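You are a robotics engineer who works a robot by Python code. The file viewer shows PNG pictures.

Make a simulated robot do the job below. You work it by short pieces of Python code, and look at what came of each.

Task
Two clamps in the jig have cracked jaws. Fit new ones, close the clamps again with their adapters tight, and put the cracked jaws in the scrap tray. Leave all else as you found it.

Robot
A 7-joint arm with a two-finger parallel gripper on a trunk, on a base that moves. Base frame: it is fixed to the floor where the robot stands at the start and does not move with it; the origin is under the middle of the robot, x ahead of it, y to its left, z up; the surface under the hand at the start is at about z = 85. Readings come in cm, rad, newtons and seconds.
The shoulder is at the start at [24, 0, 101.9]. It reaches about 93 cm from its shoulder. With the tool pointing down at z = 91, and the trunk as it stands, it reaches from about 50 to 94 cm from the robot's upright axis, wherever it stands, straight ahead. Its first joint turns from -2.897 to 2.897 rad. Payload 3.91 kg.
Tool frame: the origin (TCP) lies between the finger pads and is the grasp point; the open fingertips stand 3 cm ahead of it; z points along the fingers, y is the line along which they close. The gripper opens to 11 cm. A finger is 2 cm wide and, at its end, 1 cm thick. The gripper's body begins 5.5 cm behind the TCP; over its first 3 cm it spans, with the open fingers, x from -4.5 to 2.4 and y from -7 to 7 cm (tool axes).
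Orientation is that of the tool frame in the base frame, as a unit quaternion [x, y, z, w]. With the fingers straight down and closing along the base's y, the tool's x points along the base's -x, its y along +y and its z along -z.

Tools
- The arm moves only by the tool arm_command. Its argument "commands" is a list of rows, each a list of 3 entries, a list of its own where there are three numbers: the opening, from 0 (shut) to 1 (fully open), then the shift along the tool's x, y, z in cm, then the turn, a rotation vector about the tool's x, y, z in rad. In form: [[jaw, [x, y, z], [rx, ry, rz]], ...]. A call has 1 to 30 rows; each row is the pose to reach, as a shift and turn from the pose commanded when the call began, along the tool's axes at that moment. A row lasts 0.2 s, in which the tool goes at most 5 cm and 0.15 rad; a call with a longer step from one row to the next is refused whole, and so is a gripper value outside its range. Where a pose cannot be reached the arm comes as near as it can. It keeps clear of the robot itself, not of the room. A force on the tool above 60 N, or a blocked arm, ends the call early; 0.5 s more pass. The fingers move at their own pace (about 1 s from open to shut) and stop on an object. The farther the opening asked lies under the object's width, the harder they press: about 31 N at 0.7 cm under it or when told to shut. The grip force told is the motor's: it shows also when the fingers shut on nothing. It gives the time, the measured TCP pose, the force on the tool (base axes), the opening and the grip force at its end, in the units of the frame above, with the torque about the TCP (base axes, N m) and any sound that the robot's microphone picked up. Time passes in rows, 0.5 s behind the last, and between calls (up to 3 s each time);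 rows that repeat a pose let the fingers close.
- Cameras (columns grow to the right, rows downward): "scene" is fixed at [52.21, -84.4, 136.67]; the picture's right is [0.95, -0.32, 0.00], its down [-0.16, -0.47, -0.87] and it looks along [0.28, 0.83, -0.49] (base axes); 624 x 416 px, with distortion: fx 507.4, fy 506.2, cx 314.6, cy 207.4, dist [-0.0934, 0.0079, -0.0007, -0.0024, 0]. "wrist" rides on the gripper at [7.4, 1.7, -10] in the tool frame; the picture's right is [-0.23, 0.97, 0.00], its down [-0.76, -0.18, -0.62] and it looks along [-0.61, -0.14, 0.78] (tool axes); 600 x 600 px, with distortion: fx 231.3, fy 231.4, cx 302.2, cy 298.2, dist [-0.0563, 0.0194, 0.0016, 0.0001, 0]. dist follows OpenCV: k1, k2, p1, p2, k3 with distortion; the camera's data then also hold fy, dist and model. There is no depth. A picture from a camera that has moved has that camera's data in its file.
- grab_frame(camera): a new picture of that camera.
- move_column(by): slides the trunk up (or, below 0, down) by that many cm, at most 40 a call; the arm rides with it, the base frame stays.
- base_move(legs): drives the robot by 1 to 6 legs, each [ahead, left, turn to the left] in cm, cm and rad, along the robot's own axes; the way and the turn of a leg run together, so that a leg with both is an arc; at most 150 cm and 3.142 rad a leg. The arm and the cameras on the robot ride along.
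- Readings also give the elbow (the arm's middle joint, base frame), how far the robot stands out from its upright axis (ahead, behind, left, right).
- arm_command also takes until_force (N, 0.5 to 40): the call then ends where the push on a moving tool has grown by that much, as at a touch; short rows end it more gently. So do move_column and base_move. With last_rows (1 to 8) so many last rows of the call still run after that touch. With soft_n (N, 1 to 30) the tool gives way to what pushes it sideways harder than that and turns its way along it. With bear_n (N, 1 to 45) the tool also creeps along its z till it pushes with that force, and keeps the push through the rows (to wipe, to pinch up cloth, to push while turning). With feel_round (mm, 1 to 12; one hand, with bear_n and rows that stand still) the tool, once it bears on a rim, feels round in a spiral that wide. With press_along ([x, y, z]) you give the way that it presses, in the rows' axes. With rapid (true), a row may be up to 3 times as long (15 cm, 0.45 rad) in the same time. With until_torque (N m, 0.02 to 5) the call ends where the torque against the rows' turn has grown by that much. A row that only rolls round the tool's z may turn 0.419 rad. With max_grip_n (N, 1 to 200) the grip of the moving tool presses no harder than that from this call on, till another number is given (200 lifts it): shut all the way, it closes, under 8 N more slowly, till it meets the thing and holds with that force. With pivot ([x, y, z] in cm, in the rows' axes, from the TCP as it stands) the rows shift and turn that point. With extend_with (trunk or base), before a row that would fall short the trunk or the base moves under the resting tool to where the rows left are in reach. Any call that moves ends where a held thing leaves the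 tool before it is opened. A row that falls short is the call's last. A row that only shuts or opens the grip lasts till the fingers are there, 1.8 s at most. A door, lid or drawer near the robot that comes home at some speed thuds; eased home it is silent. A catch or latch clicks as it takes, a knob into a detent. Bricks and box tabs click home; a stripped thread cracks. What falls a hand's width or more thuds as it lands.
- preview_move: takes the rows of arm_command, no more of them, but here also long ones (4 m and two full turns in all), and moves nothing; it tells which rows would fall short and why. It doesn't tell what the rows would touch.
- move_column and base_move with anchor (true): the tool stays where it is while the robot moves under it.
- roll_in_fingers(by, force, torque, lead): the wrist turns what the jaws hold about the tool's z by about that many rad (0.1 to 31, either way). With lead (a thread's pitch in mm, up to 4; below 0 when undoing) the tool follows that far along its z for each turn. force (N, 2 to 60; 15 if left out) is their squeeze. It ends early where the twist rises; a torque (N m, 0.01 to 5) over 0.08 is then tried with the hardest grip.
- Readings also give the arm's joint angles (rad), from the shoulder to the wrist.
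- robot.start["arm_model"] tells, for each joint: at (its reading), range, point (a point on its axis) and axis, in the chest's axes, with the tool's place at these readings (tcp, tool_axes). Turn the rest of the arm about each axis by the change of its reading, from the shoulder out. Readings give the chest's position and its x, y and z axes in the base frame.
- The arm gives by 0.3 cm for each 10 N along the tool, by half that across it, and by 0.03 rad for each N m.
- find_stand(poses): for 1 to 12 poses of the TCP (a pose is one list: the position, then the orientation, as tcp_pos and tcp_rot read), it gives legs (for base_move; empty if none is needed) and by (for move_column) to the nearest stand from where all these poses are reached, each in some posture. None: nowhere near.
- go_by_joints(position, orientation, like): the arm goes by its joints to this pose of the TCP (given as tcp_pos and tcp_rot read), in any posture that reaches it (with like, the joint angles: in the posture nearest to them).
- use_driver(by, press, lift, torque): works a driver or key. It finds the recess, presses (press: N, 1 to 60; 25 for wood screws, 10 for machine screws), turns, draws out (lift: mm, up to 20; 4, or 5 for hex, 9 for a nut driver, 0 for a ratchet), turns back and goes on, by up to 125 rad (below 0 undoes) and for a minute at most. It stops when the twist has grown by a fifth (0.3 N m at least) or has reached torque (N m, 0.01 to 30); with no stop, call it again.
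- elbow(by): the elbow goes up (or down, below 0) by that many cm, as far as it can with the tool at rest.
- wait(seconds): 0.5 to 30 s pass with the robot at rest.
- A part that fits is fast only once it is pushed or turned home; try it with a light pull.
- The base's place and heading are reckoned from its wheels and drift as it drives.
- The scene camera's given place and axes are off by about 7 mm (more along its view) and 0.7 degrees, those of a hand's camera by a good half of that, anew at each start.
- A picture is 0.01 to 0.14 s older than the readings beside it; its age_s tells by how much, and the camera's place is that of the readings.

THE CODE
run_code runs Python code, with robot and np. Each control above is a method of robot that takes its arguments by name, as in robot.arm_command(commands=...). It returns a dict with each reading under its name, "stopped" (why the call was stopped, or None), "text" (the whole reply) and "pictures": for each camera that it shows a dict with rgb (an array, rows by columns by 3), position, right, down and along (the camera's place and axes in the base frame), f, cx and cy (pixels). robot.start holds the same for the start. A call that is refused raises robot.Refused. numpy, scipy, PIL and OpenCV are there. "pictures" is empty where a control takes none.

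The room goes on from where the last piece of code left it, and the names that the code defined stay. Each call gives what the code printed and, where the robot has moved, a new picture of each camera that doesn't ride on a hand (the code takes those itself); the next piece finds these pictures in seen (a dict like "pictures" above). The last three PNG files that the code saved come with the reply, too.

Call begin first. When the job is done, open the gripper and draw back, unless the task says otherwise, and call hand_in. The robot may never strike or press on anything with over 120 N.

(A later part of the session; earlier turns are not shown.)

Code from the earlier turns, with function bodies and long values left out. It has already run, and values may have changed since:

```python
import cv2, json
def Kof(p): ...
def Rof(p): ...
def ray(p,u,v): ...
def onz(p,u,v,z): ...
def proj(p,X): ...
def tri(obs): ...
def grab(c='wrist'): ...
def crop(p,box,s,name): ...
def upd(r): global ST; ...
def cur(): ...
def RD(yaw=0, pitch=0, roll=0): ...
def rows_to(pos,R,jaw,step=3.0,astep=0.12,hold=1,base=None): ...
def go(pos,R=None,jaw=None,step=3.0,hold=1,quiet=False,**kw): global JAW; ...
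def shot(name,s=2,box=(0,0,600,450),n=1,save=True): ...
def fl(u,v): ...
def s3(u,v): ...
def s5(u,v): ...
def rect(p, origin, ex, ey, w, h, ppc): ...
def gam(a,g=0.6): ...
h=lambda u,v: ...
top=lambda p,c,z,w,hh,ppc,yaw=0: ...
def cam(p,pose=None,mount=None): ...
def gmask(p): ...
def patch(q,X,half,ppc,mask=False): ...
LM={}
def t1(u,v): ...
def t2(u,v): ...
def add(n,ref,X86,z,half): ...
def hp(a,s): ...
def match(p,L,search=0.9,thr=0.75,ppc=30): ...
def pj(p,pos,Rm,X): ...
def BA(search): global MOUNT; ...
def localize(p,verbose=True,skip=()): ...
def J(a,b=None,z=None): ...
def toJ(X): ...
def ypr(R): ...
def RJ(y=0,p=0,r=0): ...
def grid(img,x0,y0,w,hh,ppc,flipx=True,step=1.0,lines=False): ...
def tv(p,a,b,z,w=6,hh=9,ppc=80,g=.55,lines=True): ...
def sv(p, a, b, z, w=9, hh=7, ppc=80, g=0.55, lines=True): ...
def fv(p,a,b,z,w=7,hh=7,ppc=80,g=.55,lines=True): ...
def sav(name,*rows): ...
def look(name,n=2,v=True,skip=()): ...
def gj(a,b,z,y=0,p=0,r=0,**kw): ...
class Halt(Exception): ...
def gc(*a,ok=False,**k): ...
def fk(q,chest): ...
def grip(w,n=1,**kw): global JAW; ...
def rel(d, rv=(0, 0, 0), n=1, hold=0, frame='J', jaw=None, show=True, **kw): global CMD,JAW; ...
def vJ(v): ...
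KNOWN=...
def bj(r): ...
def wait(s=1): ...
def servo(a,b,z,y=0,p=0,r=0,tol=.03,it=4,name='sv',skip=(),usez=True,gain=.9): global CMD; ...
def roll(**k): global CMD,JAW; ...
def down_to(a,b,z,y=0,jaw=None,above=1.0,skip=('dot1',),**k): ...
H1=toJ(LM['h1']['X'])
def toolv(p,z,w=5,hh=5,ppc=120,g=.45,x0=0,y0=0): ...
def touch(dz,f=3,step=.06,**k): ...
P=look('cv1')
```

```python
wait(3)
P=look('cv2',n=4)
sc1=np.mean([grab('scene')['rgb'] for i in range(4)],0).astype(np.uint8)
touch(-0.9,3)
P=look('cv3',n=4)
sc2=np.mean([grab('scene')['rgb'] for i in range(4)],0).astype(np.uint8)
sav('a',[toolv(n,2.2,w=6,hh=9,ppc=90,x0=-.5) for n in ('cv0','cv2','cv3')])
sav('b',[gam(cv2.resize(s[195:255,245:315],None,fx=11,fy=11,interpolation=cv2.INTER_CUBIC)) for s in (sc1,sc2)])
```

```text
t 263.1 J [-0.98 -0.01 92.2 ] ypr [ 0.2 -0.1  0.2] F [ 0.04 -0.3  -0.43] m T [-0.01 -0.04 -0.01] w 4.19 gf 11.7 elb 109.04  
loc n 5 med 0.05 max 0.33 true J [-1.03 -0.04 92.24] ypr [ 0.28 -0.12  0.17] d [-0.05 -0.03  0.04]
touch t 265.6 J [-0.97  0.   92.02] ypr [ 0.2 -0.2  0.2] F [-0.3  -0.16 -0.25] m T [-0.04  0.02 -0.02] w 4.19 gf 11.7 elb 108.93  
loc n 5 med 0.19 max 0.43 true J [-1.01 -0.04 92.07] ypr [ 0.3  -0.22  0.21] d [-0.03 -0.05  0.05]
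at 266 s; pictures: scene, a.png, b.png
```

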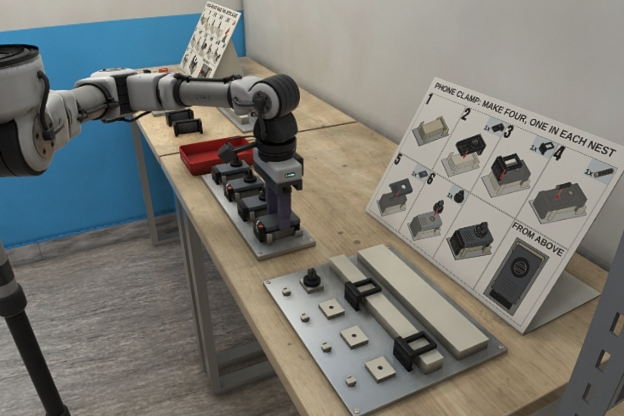

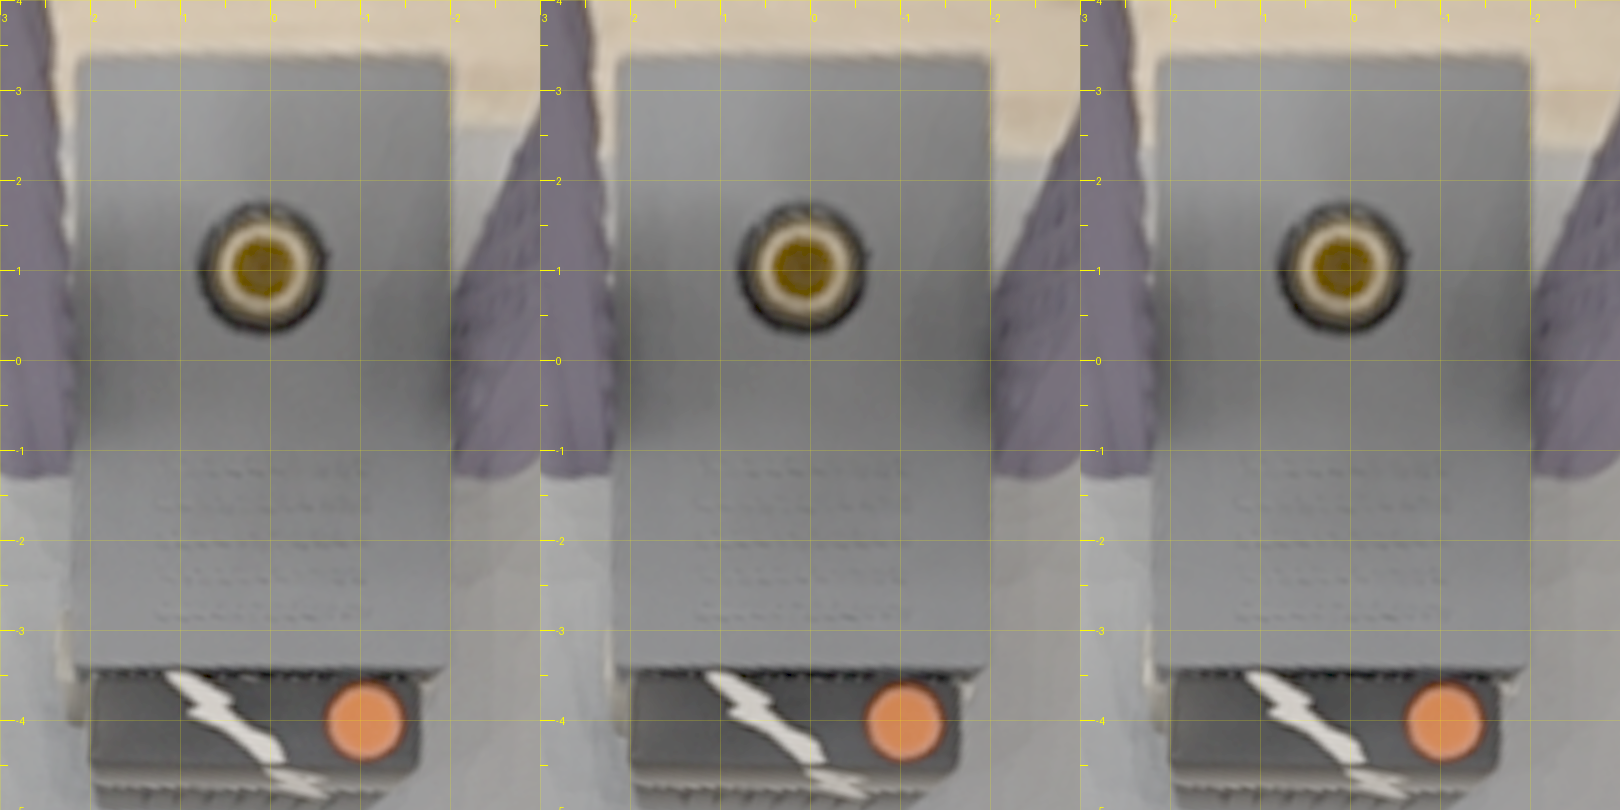

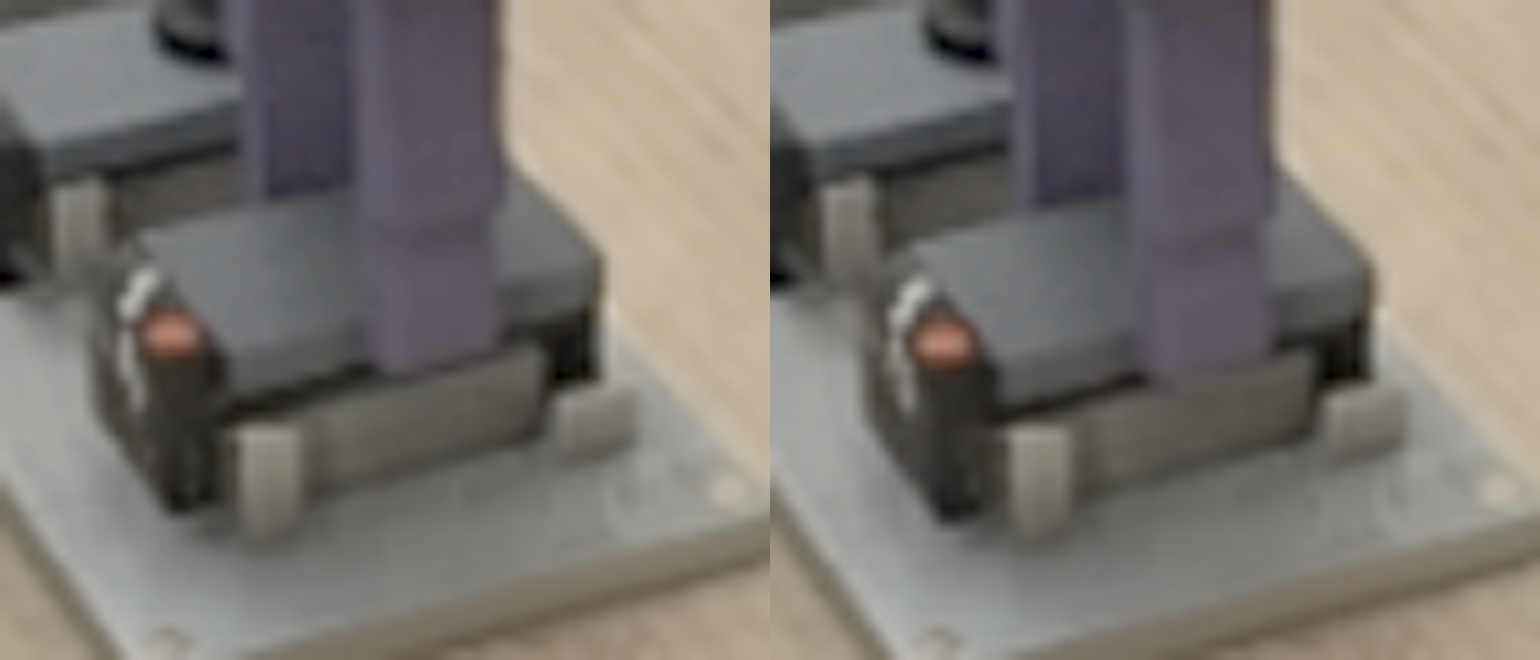

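```python
rel((0,0,.15),hold=1)
servo(-1.01,-0.12,92.2,it=3)
touch(-0.8,3,step=.04)
P=look('cv4',n=3)
```

```text
t 266.3 J [-0.99  0.08 92.18] ypr [ 0.2 -0.1  0.1] F [-1.23 -0.13 -0.2 ]  T [ 0.04  0.04 -0.02] w 4.19 gf 12.0 elb 109.12  
loc n 5 med 0.05 max 0.56 true J [-1.01 -0.07 92.2 ] ypr [ 0.27 -0.16  0.1 ] d [ 0.01 -0.16  0.02]
loc n 5 med 0.13 max 0.48 true J [-1.   -0.09 92.22] ypr [ 0.31 -0.24  0.15] d [-0.   -0.15  0.03]
loc n 5 med 0.07 max 0.33 true J [-1.   -0.08 92.21] ypr [ 0.29 -0.21  0.11] d [-0.01 -0.14  0.02]
  tip err [ 0.   -0.04 -0.01]
touch t 271.4 J [-1.11 -0.07 91.88] ypr [0.2 0.  0.1] F [-0.09  0.46 -0.28] m T [ 0.02 -0.02  0.  ] w 4.19 gf 11.2 elb 108.86  
loc n 5 med 0.05 max 0.37 true J [-1.04 -0.1  91.83] ypr [0.29 0.02 0.06] d [ 0.08 -0.02 -0.05]
at 271 s; pictures: scene
```

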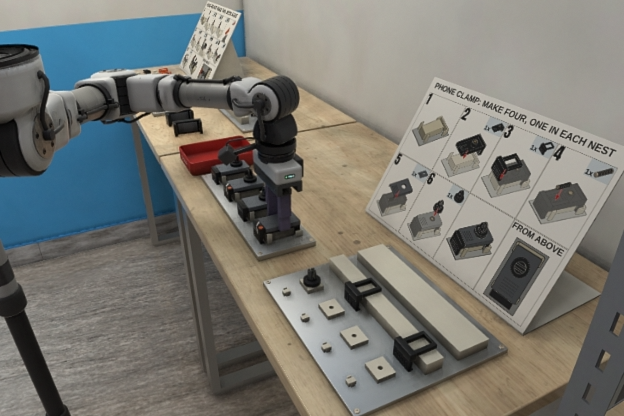

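```python
for i in range(6):
    r=rel((0,0,-.06),hold=4)
    P=look('cv5',v=False);print('    true',toJ(P['true'][0]).round(2),ypr(P['true'][1]).round(2))
    if r['mean force'][2]>4: break
sav('a',[toolv(n,2.2,w=6,hh=9,ppc=90,x0=-.5) for n in ('cv0','cv5')],[tv(n,-1.5,0,89.45,ppc=90) for n in ('cv0','cv5')])
```

```text
t 272.5 J [-1.13 -0.09 91.88] ypr [0.2 0.  0.3] F [0.94 2.39 0.11] m T [ 0.09 -0.02 -0.03] w 4.19 gf 11.4 elb 108.86  
    true [-1.05 -0.14 91.83] [0.29 0.02 0.26]
t 273.6 J [-1.02 -0.06 91.82] ypr [0.1 0.  0.3] F [0.31 2.73 0.88] m T [ 0.07 -0.01  0.01] w 4.19 gf 11.6 elb 108.66  
    true [-1.07 -0.14 91.79] [ 0.24 -0.01  0.34]
t 274.7 J [-0.99 -0.08 91.77] ypr [0.1 0.  0.5] F [-0.72  3.79  0.97] m T [ 0.12  0.04 -0.03] w 4.19 gf 10.9 elb 108.57  
    true [-1.05 -0.16 91.75] [ 0.23 -0.02  0.48]
t 275.8 J [-1.07 -0.12 91.68] ypr [ 0.2 -0.1  0.4] F [0.9  2.68 1.65] m T [ 0.08  0.02 -0.03] w 4.19 gf 11.5 elb 108.57  
    true [-1.05 -0.15 91.69] [ 0.25 -0.09  0.31]
t 276.9 J [-1.08 -0.12 91.67] ypr [0.4 0.  0.3] F [0.89 2.9  4.39] m T [ 0.08  0.08 -0.02] w 4.19 gf 11.6 elb 108.68  
    true [-1.08 -0.12 91.68] [0.27 0.06 0.26]
at 277 s; pictures: scene, a.png
```

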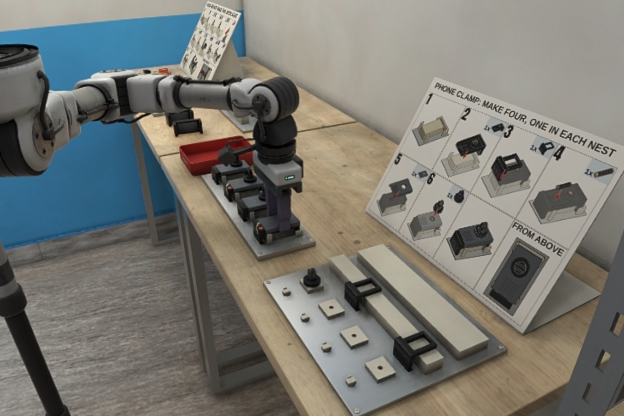

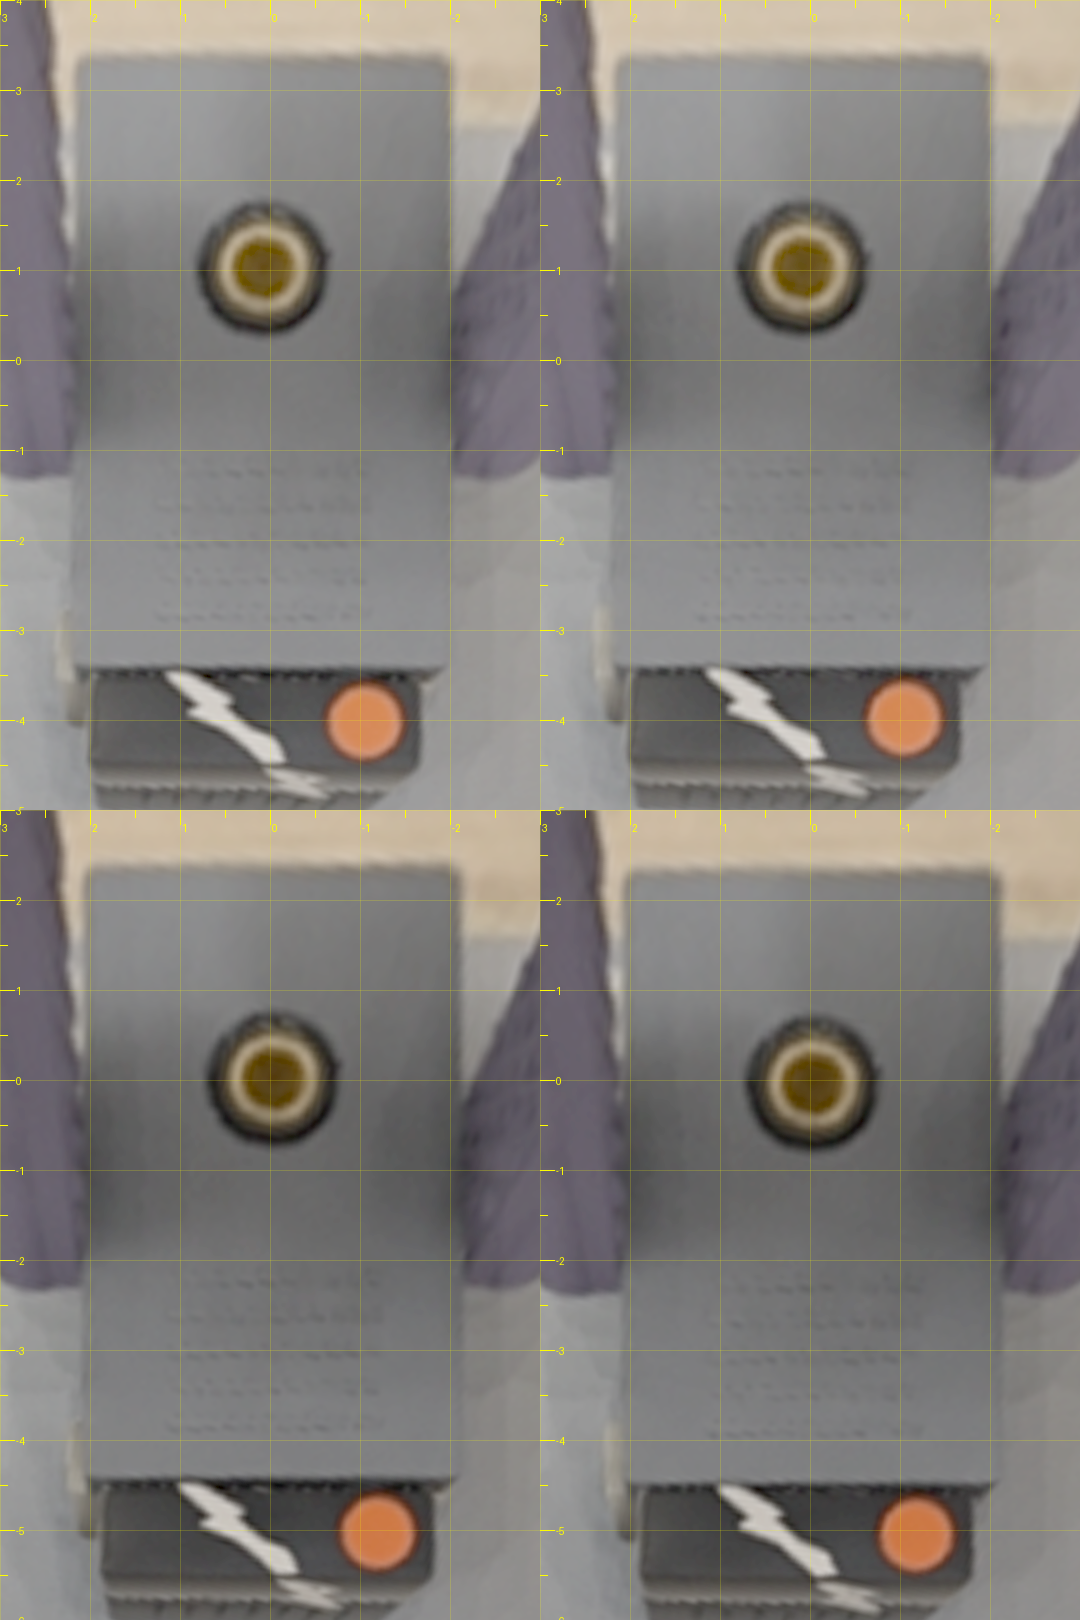

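```python
rel((0,0.05,.08),hold=2)
grip(5.0,2)
P=look('cv6',n=3)
servo(-1.0,-0.08,92.08,it=3)
grip(0,3,max_grip_n=4);wait(1)
P=look('cv7',n=3)
for i in range(4):
    r=rel((0,0,.07),hold=4)
    P=look('cv8',v=False);print('    true',toJ(P['true'][0]).round(2),ypr(P['true'][1]).round(2))
sav('a',[toolv(n,2.6,w=6,hh=9,ppc=90,x0=-.5) for n in ('cv7','cv8')],[tv(n,-1.5,0,89.45,ppc=90) for n in ('cv6','cv7','cv8')])
```

```text
t 277.6 J [-1.08 -0.11 91.67] ypr [ 0.2 -0.1  0.2] F [0.12 0.82 2.37] m T [ 0.06  0.03 -0.05] w 4.19 gf 11.4 elb 108.68  
t 278.6 J [-1.08 -0.1  91.67] ypr [ 0.2 -0.1  0.2] F [0.15 0.42 1.45] m T [-0.02  0.   -0.01] w 5.0 gf 0.1 elb 108.54  
loc n 5 med 0.15 max 0.46 true J [-1.08 -0.12 91.58] ypr [ 0.3  -0.1   0.17] d [ 0.01 -0.03 -0.09]
loc n 5 med 0.16 max 0.46 true J [-1.08 -0.12 91.58] ypr [ 0.29 -0.1   0.17] d [ 0.01 -0.03 -0.09]
loc n 5 med 0.07 max 0.54 true J [-0.95 -0.09 92.09] ypr [ 0.28 -0.03  0.13] d [ 0.02 -0.05 -0.02]
loc n 4 med 0.06 max 0.63 true J [-1.03 -0.05 92.15] ypr [0.21 0.01 0.31] d [-0.03  0.07  0.03]
  tip err [ 0.03 -0.04 -0.07]
t 281.6 J [-1.02 -0.12 92.12] ypr [0.1 0.  0.3] F [-0.02 -0.06  0.01] m T [-0.02 -0.02  0.  ] w 4.24 gf 2.6 elb 108.68  
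t 282.6 J [-1.02 -0.12 92.12] ypr [0.1 0.  0.3] F [0.07 0.25 0.12] m T [ 0.01 -0.01 -0.02] w 4.24 gf 2.5 elb 108.68  
loc n 5 med 0.11 max 0.53 true J [-1.05 -0.05 92.09] ypr [ 0.27 -0.04  0.16] d [-0.04  0.07 -0.03]
t 283.7 J [-0.97 -0.12 92.2 ] ypr [ 0.1 -0.1  0.4] F [-0.28 -0.3  -0.7 ] m T [-0.01  0.01 -0.02] w 4.24 gf 2.8 elb 108.72  
    true [-0.96 -0.1  92.17] [ 0.26 -0.11  0.17]
t 284.8 J [-0.97 -0.12 92.2 ] ypr [0.1 0.  0.3] F [-0.36 -0.07 -0.27] m T [0.01 0.01 0.03] w 4.24 gf 2.4 elb 108.72  
    true [-0.97 -0.1  92.17] [ 0.27 -0.03  0.16]
t 285.9 J [-1.08 -0.08 92.31] ypr [0.1 0.  0.3] F [-0.02  0.25 -0.65] m T [-0.01  0.   -0.03] w 4.24 gf 2.8 elb 108.88  
    true [-1.05 -0.05 92.26] [ 0.27 -0.01  0.15]
t 287.0 J [-1.08 -0.05 92.45] ypr [0.1 0.  0.3] F [-0.06  0.4  -0.48] m T [ 0.01 -0.    0.01] w 4.24 gf 2.4 elb 108.88  
    true [-1.05 -0.03 92.35] [ 0.25 -0.02  0.12]
at 287 s; pictures: scene, a.png
```

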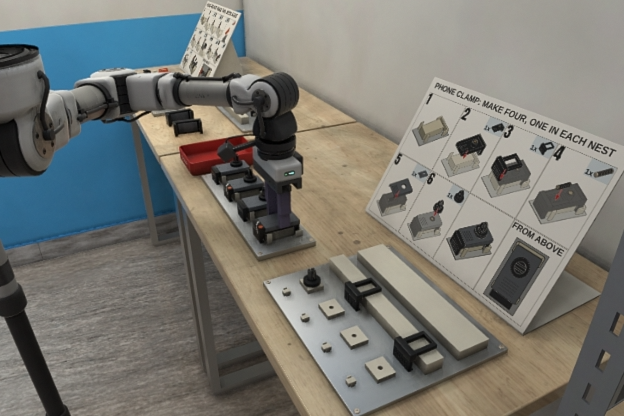

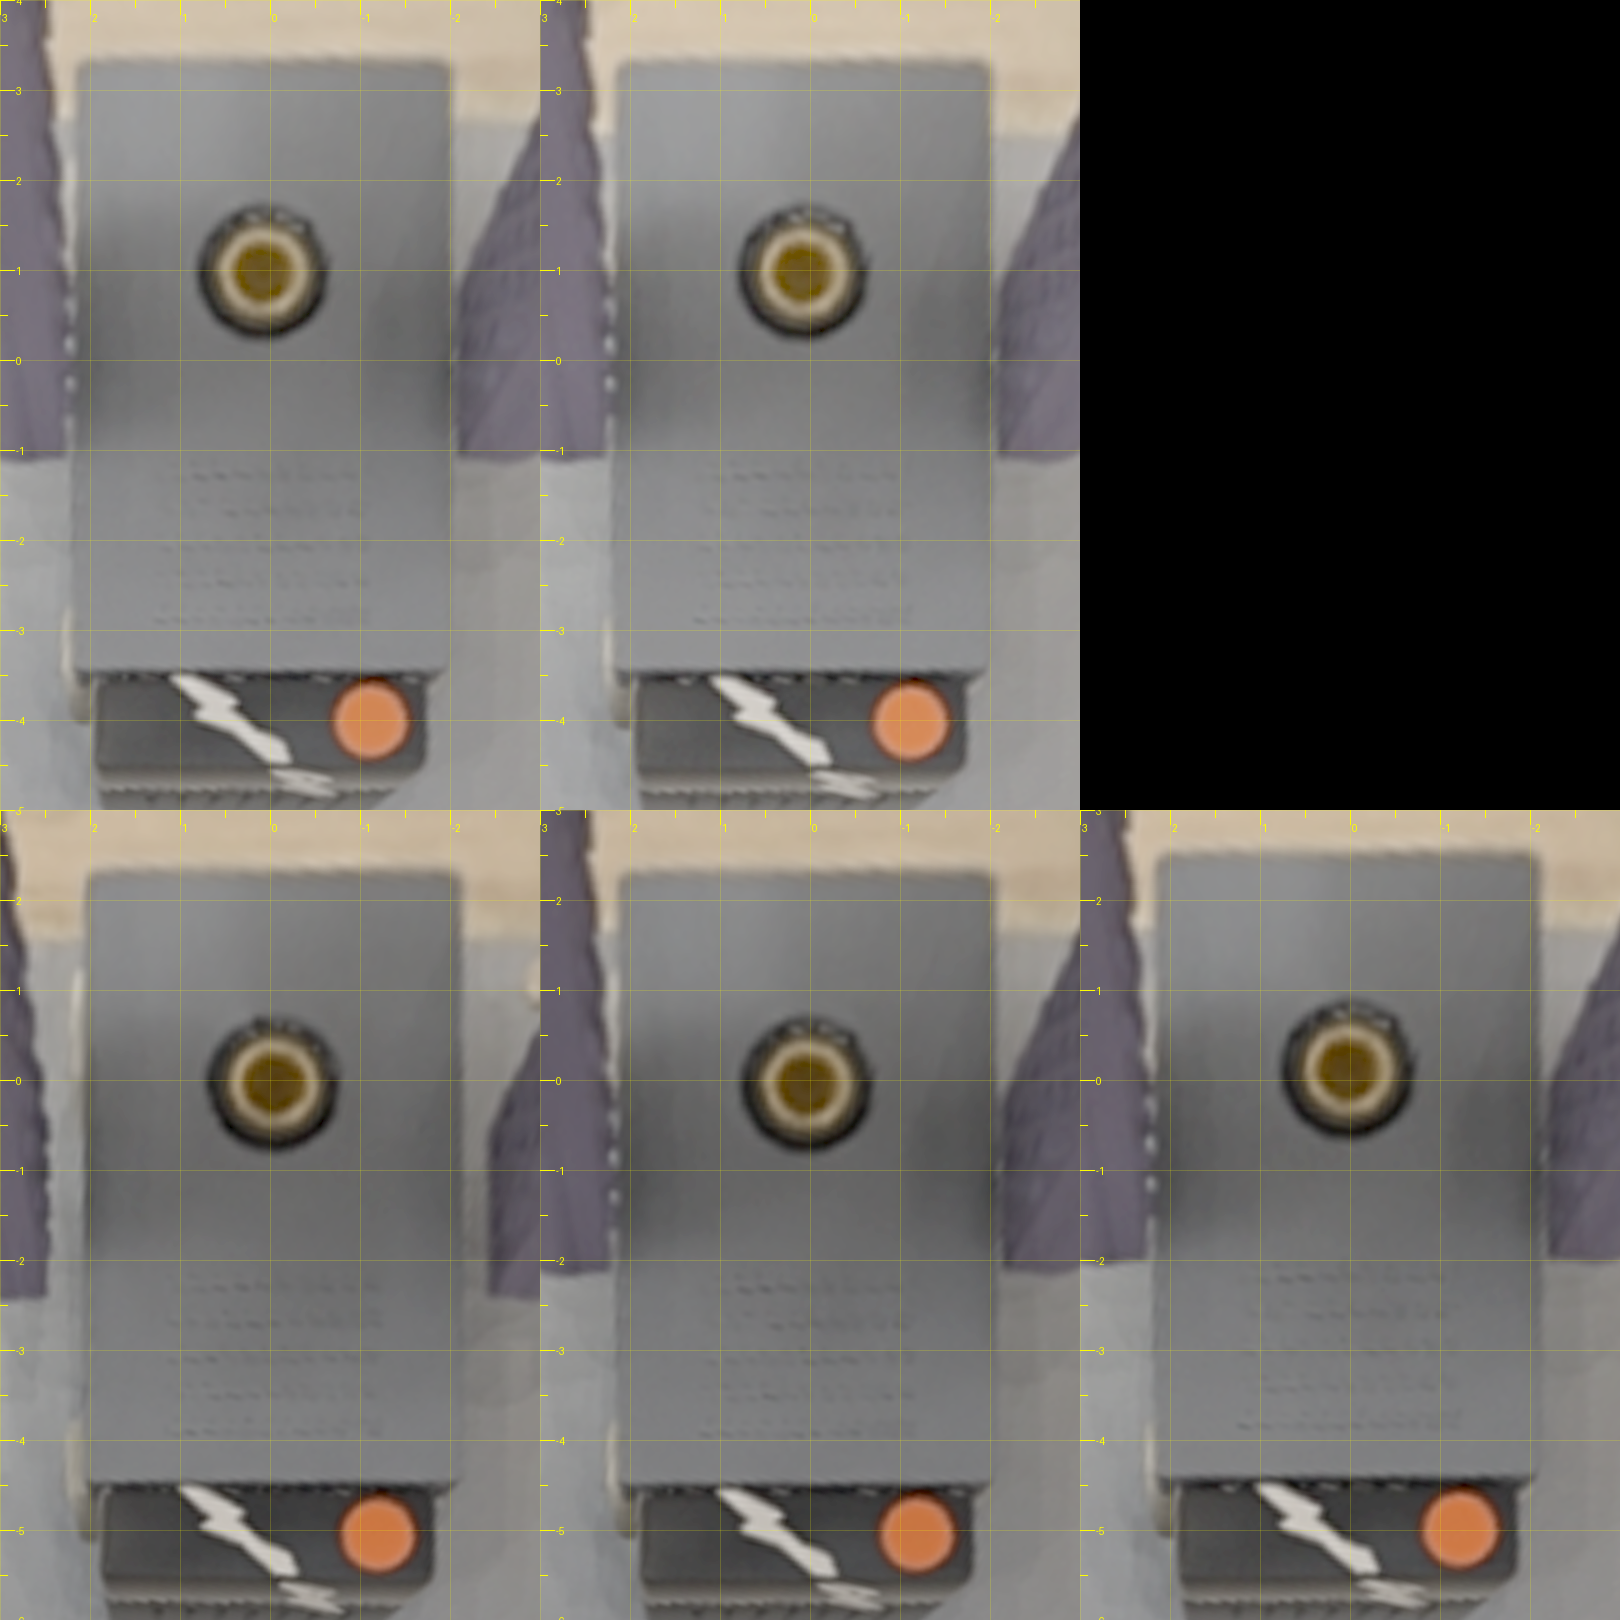

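```python
touch(-0.5,2.5,step=.04)
grip(5.0,2)
rel((0,0,-.35),hold=1)
servo(-1.0,-0.08,91.62,it=3)
grip(0,2,max_grip_n=200);wait(1)
P=look('cv9',n=3)
for i in range(4):
    r=rel((0,0,-.12),hold=3)
print(r['text'])
r=rel((0,0,.48),n=3,hold=3)
for i in range(3):
    r=rel((0,0,.06),hold=4)
    P=look('cv10',v=False);print('    true',toJ(P['true'][0]).round(2),ypr(P['true'][1]).round(2))
sav('a',[toolv(n,2.2,w=6,hh=9,ppc=90,x0=-.5) for n in ('cv9','cv10')])
```

```text
touch t 290.4 J [-0.94 -0.01 92.06] ypr [0.1 0.  0.2] F [ 0.01 -0.43  0.15] m T [-0.03 -0.04 -0.01] w 4.24 gf 2.8 elb 108.49  
t 291.1 J [-0.94 -0.01 92.06] ypr [0.1 0.  0.2] F [0.09 0.06 0.13] m T [-0.03  0.01  0.  ] w 5.08 gf 0.2 elb 108.49  
t 291.6 J [-0.95  0.04 91.82] ypr [0.2 0.  0.2] F [-0.65  0.39 -0.2 ]  T [0.01 0.02 0.01] w 5.08 gf 0.0 elb 108.81  
loc n 4 med 0.08 max 0.63 true J [-1.   -0.   91.79] ypr [ 0.25 -0.01  0.23] d [-0.05 -0.05 -0.03]
loc n 5 med 0.1 max 0.47 true J [-0.96 -0.13 91.56] ypr [ 0.29 -0.03  0.15] d [-0.05  0.01 -0.03]
loc n 5 med 0.14 max 0.45 true J [-1.06 -0.09 91.65] ypr [ 0.28 -0.01  0.13] d [ 0.04 -0.02 -0.02]
  tip err [ 0.06  0.   -0.03]
t 294.2 J [-1.09 -0.06 91.67] ypr [0.1 0.  0.2] F [ 0.13  0.35 -0.15] m T [ 0.01 -0.04 -0.03] w 4.16 gf 31.5 elb 108.31  
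t 295.2 J [-1.09 -0.06 91.67] ypr [0.1 0.  0.2] F [-0.12  0.11  0.06] m T [ 0.02 -0.02  0.03] w 4.16 gf 30.9 elb 108.31  
loc n 5 med 0.12 max 0.39 true J [-1.05 -0.08 91.65] ypr [ 0.28 -0.    0.12] d [ 0.04 -0.02 -0.02]
t 296.1 J [-1.09 -0.06 91.67] ypr [0.1 0.  0.2] F [-0.05 -0.12  2.47] m T [ 0.   -0.04 -0.03] w 4.16 gf 31.6 elb 108.67  
t 297.0 J [-1.1  -0.09 91.66] ypr [0.2 0.1 0.3] F [0.52 1.41 4.98] m T [ 0.05 -0.02  0.03] w 4.16 gf 31.3 elb 108.65  
t 297.9 J [-1.1  -0.08 91.66] ypr [0.2 0.1 0.2] F [-0.27  0.34  7.32] m T [-0.01 -0.01  0.05] w 4.16 gf 31.2 elb 108.65  
t 298.8 J [-1.08 -0.1  91.66] ypr [0.2 0.1 0.3] F [-2.76  0.84  9.9 ] m T [0.02 0.03 0.02] w 4.16 gf 31.2 elb 108.65  
time: 298.8
tcp_pos: [71.31, -6.71, 91.66]
tcp_rot: [-0.071, 0.997, 0.003, 0.001]
contact_force: [-1.8, 0.5, 10.7]
mean force: [-2.85, 0.45, 9.9]
torque: [0.02, 0.03, 0.02]
grip_width: 4.16
gripper_force: 31.2
joint angles: [-1.3, 1.421, 1.539, 2.185, -1.464, -1.686, -1.021]
elbow: [45.69, 18.55, 108.65]
joints allow a turn about the tool's z of: [4.014, -1.92]
trunk travel left (down, up): [-65.2, 3.0]
robot x, y, heading: [9.0, -14.4, -0.0]
stands out: [67.6, 34.0, 40.6, 34.0]
chest position: [22.85, -14.68, 113.72]
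chest axes: [[1.0, -0.002, 0.0008], [0.002, 1.0, 0.0], [-0.0008, 0.0, 1.0]]
stops so far: 1
t 300.1 J [-1.05 -0.03 91.67] ypr [0.2 0.  0.2] F [ 0.1  -0.57  0.16] m T [-0.03  0.01  0.01] w 4.16 gf 31.0 elb 108.2  
t 301.2 J [-1.07  0.01 91.8 ] ypr [0.1 0.  0.2] F [ 0.23 -0.38 -0.03] m T [-0.01 -0.03  0.  ] w 4.16 gf 31.0 elb 108.34  
    true [-1.   -0.06 91.78] [0.23 0.01 0.21]
t 302.3 J [-1.07  0.01 91.79] ypr [0.1 0.  0.2] F [-0.16 -0.13  0.24] m T [-0.01  0.03 -0.02] w 4.16 gf 30.7 elb 108.34  
    true [-1.   -0.06 91.78] [0.23 0.01 0.22]
t 303.4 J [-1.07  0.01 91.79] ypr [0.1 0.  0.2] F [ 0.23 -0.19 -0.04] m T [-0.03 -0.03  0.01] w 4.16 gf 30.7 elb 108.34  
    true [-1.   -0.06 91.78] [0.23 0.01 0.22]
at 303 s; pictures: scene, a.png
```

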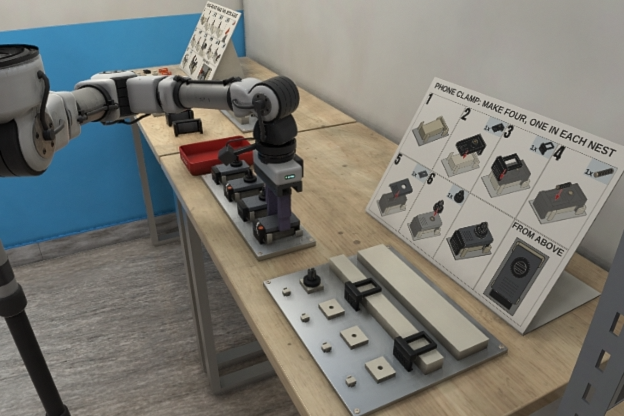

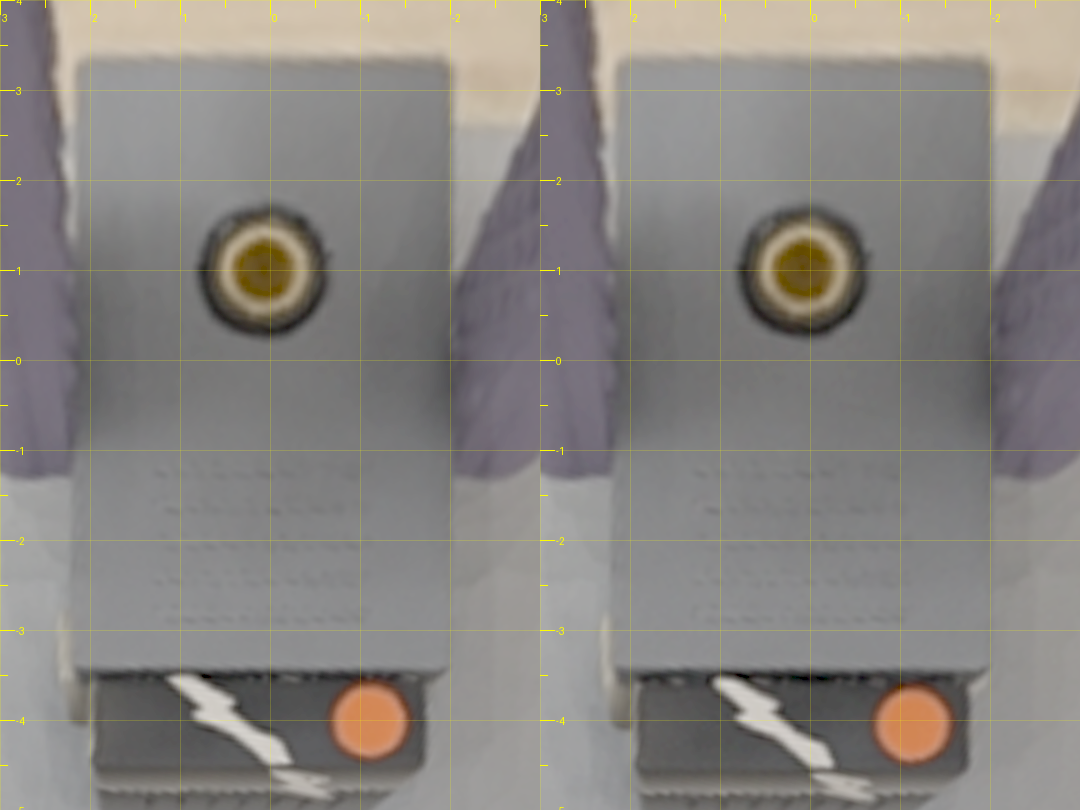

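```python
def step(d,rv=(0,0,0),hold=4,name='st',**k):
    r=rel(d,rv,hold=hold,show=False,**k)
    P=look(name,v=False)
    extra={k:v for k,v in r.items() if k not in KNOWN}
    print('true',toJ(P['true'][0]).round(2),ypr(P['true'][1]).round(2),'F',vJ(r.get('mean force',r['contact_force'])),'T',vJ(r['torque']),'w',r['grip_width'],r['stopped'] or '',extra or '')
    r['F']=vJ(r.get('mean force',r['contact_force']));r['J']=toJ(P['true'][0]);return r
step((0,0,-.2))
for i in range(6):
    r=step((0,-.08,0))
    if r['F'][1]>8: break
for i in range(6):
    r=step((0,0,.07))
    if r['J'][2]>91.85: break
sav('a',[toolv(n,2.2,w=6,hh=9,ppc=90,x0=-.5) for n in ('cv9','st')])
```

```text
true [-1.01 -0.05 91.65] [ 0.26 -0.01  0.11] F [-0.07 -0.2   1.49] T [-0.01  0.   -0.03] w 4.16  
true [-1.01 -0.05 91.65] [ 0.26 -0.01  0.12] F [0.56 0.11 1.71] T [ 0.07 -0.04  0.01] w 4.16  
true [-1.01 -0.16 91.66] [0.25 0.1  0.34] F [0.33 2.07 0.26] T [ 0.09 -0.   -0.01] w 4.16  
true [-1.01 -0.17 91.66] [0.26 0.02 0.57] F [ 0.01  5.47 -0.05] T [ 0.22  0.01 -0.04] w 4.16  
true [-1.01 -0.17 91.66] [0.25 0.02 0.58] F [-0.39  5.61  0.3 ] T [ 0.2  -0.03 -0.02] w 4.16  
true [-0.99 -0.26 91.69] [0.33 0.13 0.76] F [0.01 7.67 1.58] T [ 0.25 -0.02 -0.03] w 4.16  {'heard': 'pop'}
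true [-1.01 -0.25 91.68] [0.32 0.17 0.87] F [1.49 9.7  2.24] T [ 0.35 -0.01 -0.04] w 4.16  
true [-1.01 -0.24 91.75] [0.21 0.13 0.71] F [0.94 7.59 1.62] T [ 0.28 -0.02 -0.06] w 4.16  
true [-1.01 -0.28 91.8 ] [0.16 0.04 0.76] F [0.73 7.44 1.26] T [ 0.24 -0.03 -0.12] w 4.16  
true [-1.01 -0.28 91.81] [ 0.15 -0.06  0.77] F [0.54 7.73 1.59] T [ 0.26 -0.03 -0.07] w 4.16  
true [-1.   -0.31 91.85] [ 0.09 -0.08  0.85] F [-1.51  8.89  1.41] T [ 0.3   0.02 -0.18] w 4.16  
true [-1.01 -0.32 91.95] [ 0.03 -0.06  0.71] F [ 0.74  7.86 -0.34] T [ 0.24 -0.03 -0.17] w 4.16
at 318 s; pictures: scene, a.png
```

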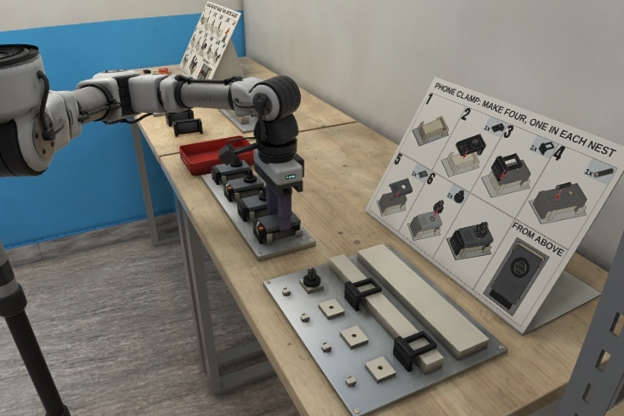

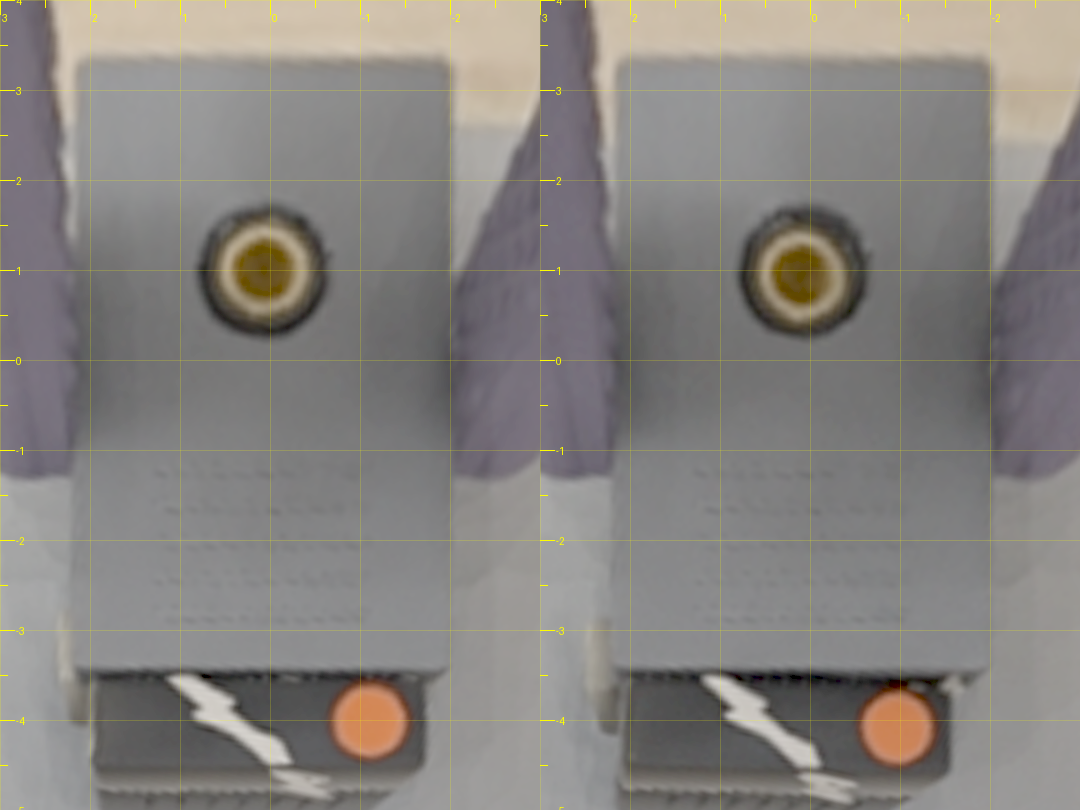

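```python
step((0,.2,0));step((0,.2,0))
step((0,0,.15),name='st1')
step((0,0,.25),name='st2')
sav('a',[toolv(n,2.2,w=6,hh=9,ppc=90,x0=-.5) for n in ('st','st1','st2')])
crop(grab('scene'),(230,180,330,260),8,'b.png')
```

```text
true [-0.99 -0.27 91.96] [ 0.01 -0.14  0.41] F [-0.46  4.42  0.22] T [ 0.11  0.01 -0.08] w 4.16  
true [-0.95 -0.18 91.97] [ 0.28 -0.03  0.12] F [-0.18  0.18 -0.24] T [-0.   -0.02  0.03] w 4.16  
true [-0.96 -0.16 92.06] [0.24 0.01 0.12] F [ 0.05  0.43 -0.33] T [-0.   -0.02 -0.01] w 4.16  
true [-0.97 -0.16 92.35] [0.24 0.03 0.08] F [0.16 0.13 0.01] T [-0.02 -0.04  0.01] w 4.16
at 327 s; pictures: scene, a.png, b.png
```

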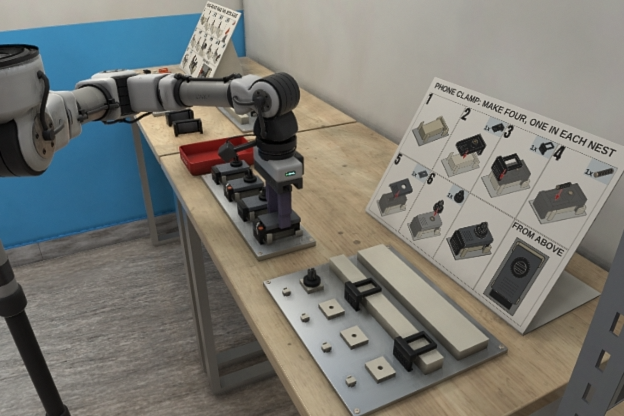

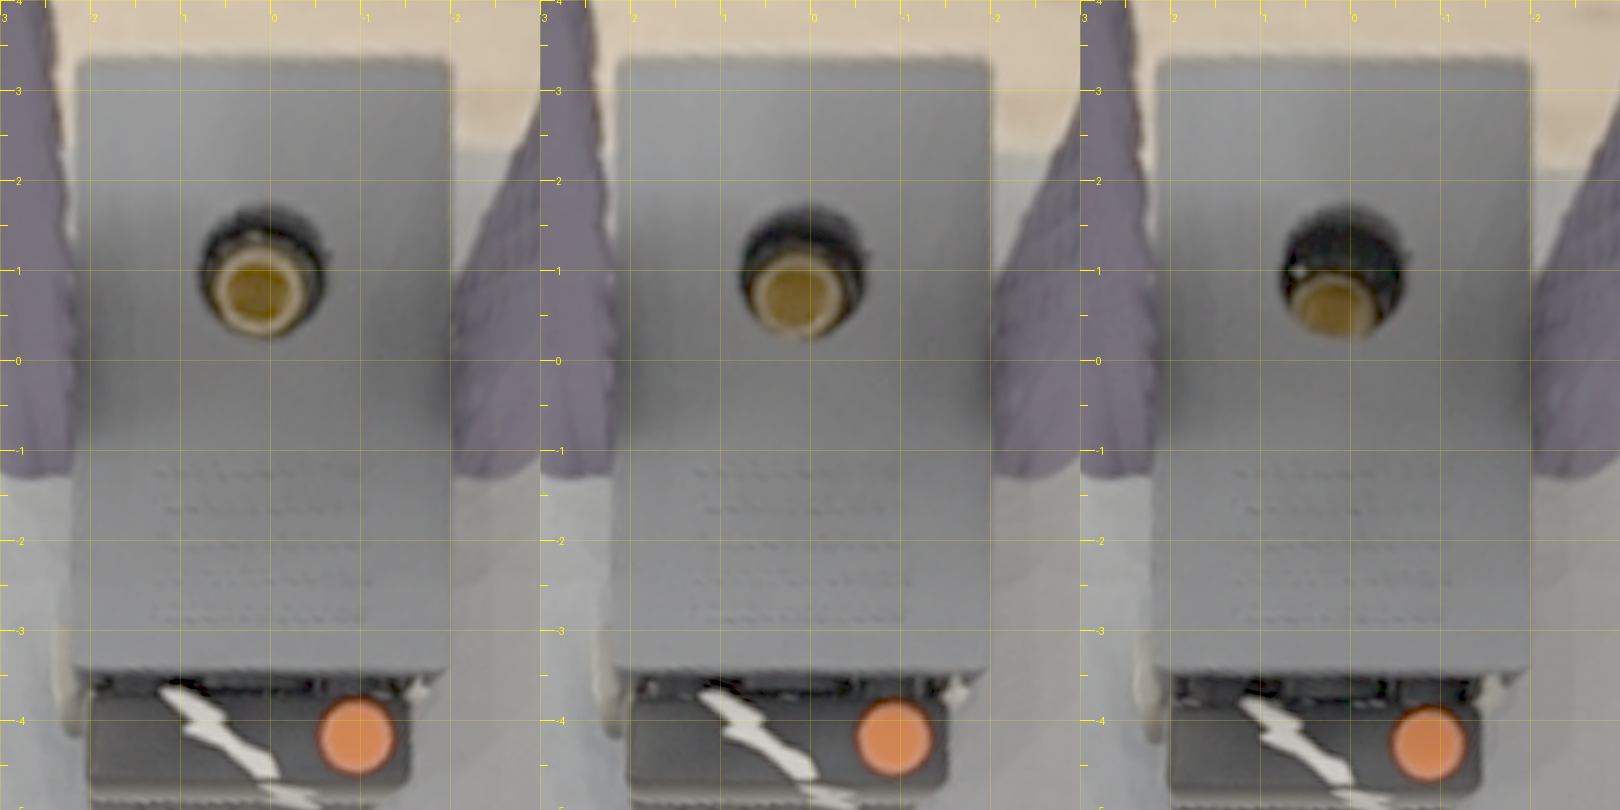

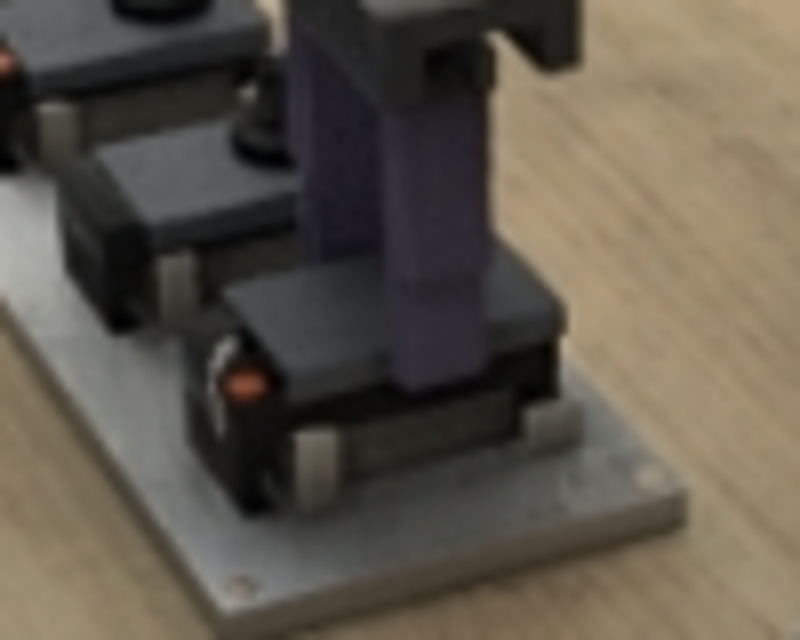

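```python
rel((0,0,1),n=3);rel((0,0,3),n=2)
gj(10.5,6,96.5,quiet=True)
gj(10.5,6,88.8,hold=2);look('sv')
touch(-1.0,2.5)
P=look('cvpark');CVP=toJ(P['true'][0])
grip(5.6,2)
rel((0,0,7),n=4)
gj(4.5,-1.6,93.5,jaw=1,hold=2,quiet=True,step=2) if False else gj(4.5,-1.6,96.2,jaw=1,hold=2)
look('in1',n=4)
gj(4.5,-1.6,93.3,hold=2);look('in2',n=4)
sav('a',[tv('in2',-1.5,0,89.1,ppc=140,g=.4,lines=False)])
```

```text
t 327.9 J [-1.11 -0.11 93.31] ypr [0.1 0.  0.1] F [0.1  0.69 0.1 ]  T [-0.01  0.01  0.01] w 4.16 gf 31.4 elb 109.11  
t 328.7 J [-0.94 -0.26 96.63] ypr [0.1 0.  0.2] F [-0.39 -0.65 -0.6 ]  T [ 0.02 -0.01 -0.01] w 4.16 gf 31.4 elb 111.65  
t 331.4 J [10.24  6.1  88.81] ypr [ 0.2  0.1 -0.4] F [-0.4  -0.38 -0.77] m T [ 0.03 -0.01 -0.01] w 4.16 gf 31.1 elb 108.73  
loc n 6 med 0.11 max 0.3 true J [10.27  6.08 88.85] ypr [ 0.24  0.19 -0.28] d [ 0.03 -0.01  0.04]
touch t 335.4 J [10.36  5.99 88.16] ypr [ 0.2 -0.  -0.3] F [-0.05 -0.14  0.08] m T [0.04 0.01 0.02] w 4.16 gf 30.7 elb 108.48  
loc n 6 med 0.09 max 0.35 true J [10.44  5.9  88.17] ypr [ 0.2   0.04 -0.32] d [ 0.09 -0.07  0.01]
t 336.4 J [10.36  5.99 88.16] ypr [ 0.2 -0.  -0.3] F [-0.01 -0.26  0.04] m T [ 0.02 -0.02  0.  ] w 5.63 gf 0.0 elb 108.48  
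t 337.7 J [10.55  5.96 95.32] ypr [ 0.2 -0.  -0.3] F [-0.56  1.09 -1.  ]  T [ 0.01 -0.01  0.02] w 5.63 gf 0.1 elb 111.99  
t 339.0 J [ 4.62 -1.39 95.92] ypr [-0.1 -0.   0. ] F [-0.3  -0.47 -0.02] m T [-0.01 -0.03 -0.03] w 10.97 gf 0.1 elb 111.81  
loc n 9 med 0.05 max 0.38 true J [ 4.6  -1.48 95.93] ypr [-0.06 -0.03 -0.06] d [-0.01 -0.09  0.01]
t 339.8 J [ 4.48 -1.53 93.08] ypr [-0.1  0.1 -0.1] F [ 0.22  0.26 -0.18] m T [-0.03 -0.01  0.02] w 10.97 gf 0.1 elb 110.25  
loc n 5 med 0.1 max 0.17 true J [ 4.54 -1.46 93.03] ypr [-0.08 -0.06 -0.21] d [ 0.05  0.08 -0.05]
at 340 s; pictures: scene, a.png
```

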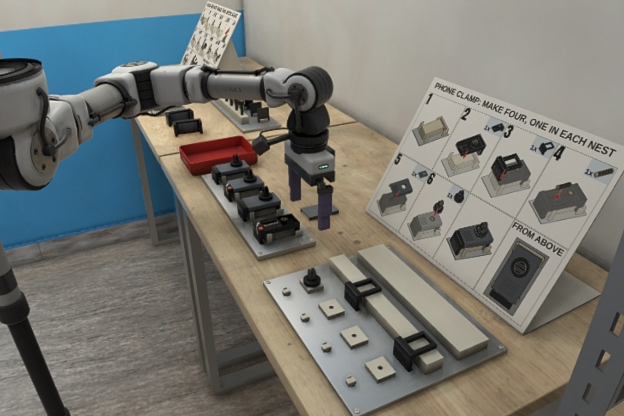

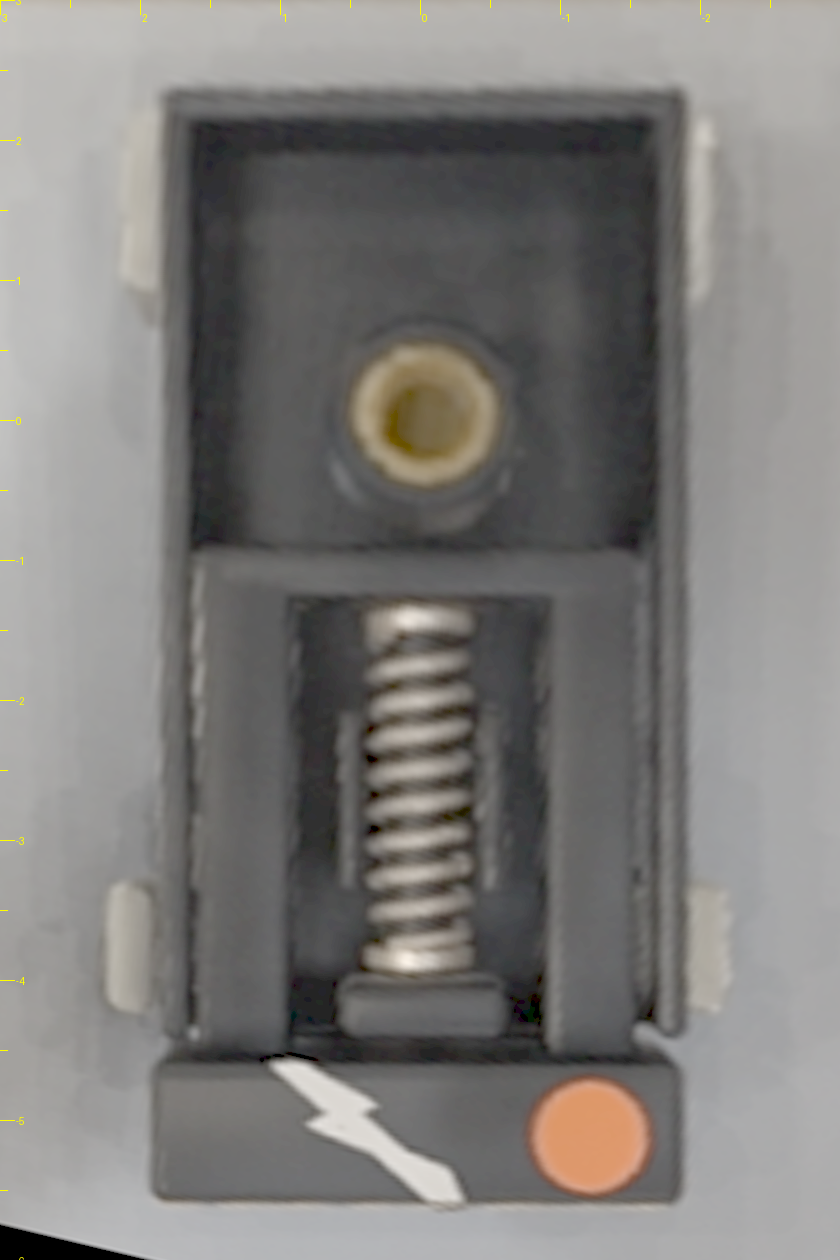

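```python
gj(2,-2,96,0,quiet=True)
gj(-1,-3,94,90,hold=2);look('in3',n=4)
gj(-1,-7,94,90,hold=2);look('in4',n=4)
gj(2,-5,96,0,hold=1)
sav('a',[tv('in3',-1.8,0,89.1,ppc=130,g=.4,lines=False),tv('in4',-1.8,0,89.1,ppc=130,g=.4,lines=False)])
sav('b',[sv('in4',-2,-1.87,88.5,hh=5,ppc=130,g=.4)],[sv('in4',-2,0,89,hh=4,ppc=130,g=.4)])
```

```text
t 344.0 J [-1.06 -3.03 93.91] ypr [89.5  0.   0.3] F [ 0.05 -0.06  0.1 ] m T [-0.06 -0.01  0.02] w 10.97 gf 0.0 elb 111.1  
loc n 4 med 0.05 max 1.43 true J [-0.93 -2.92 93.89] ypr [89.61  0.04  0.27] d [ 0.11  0.12 -0.02]
t 344.8 J [-1.   -7.1  93.91] ypr [89.5  0.2  0.3] F [ 0.22 -0.11  0.47] m T [ 0.    0.02 -0.01] w 10.97 gf 0.1 elb 111.27  
loc n 5 med 0.45 max 0.73 true J [-0.91 -6.99 93.79] ypr [89.51  0.2   0.25] d [ 0.07  0.13 -0.12]
t 348.0 J [ 2.13 -5.09 95.98] ypr [-0.1 -0.2  0.1] F [ 0.4  -0.05  0.3 ]  T [ 0.03 -0.01 -0.03] w 10.97 gf 0.1 elb 111.61
at 348 s; pictures: scene, a.png, b.png
```

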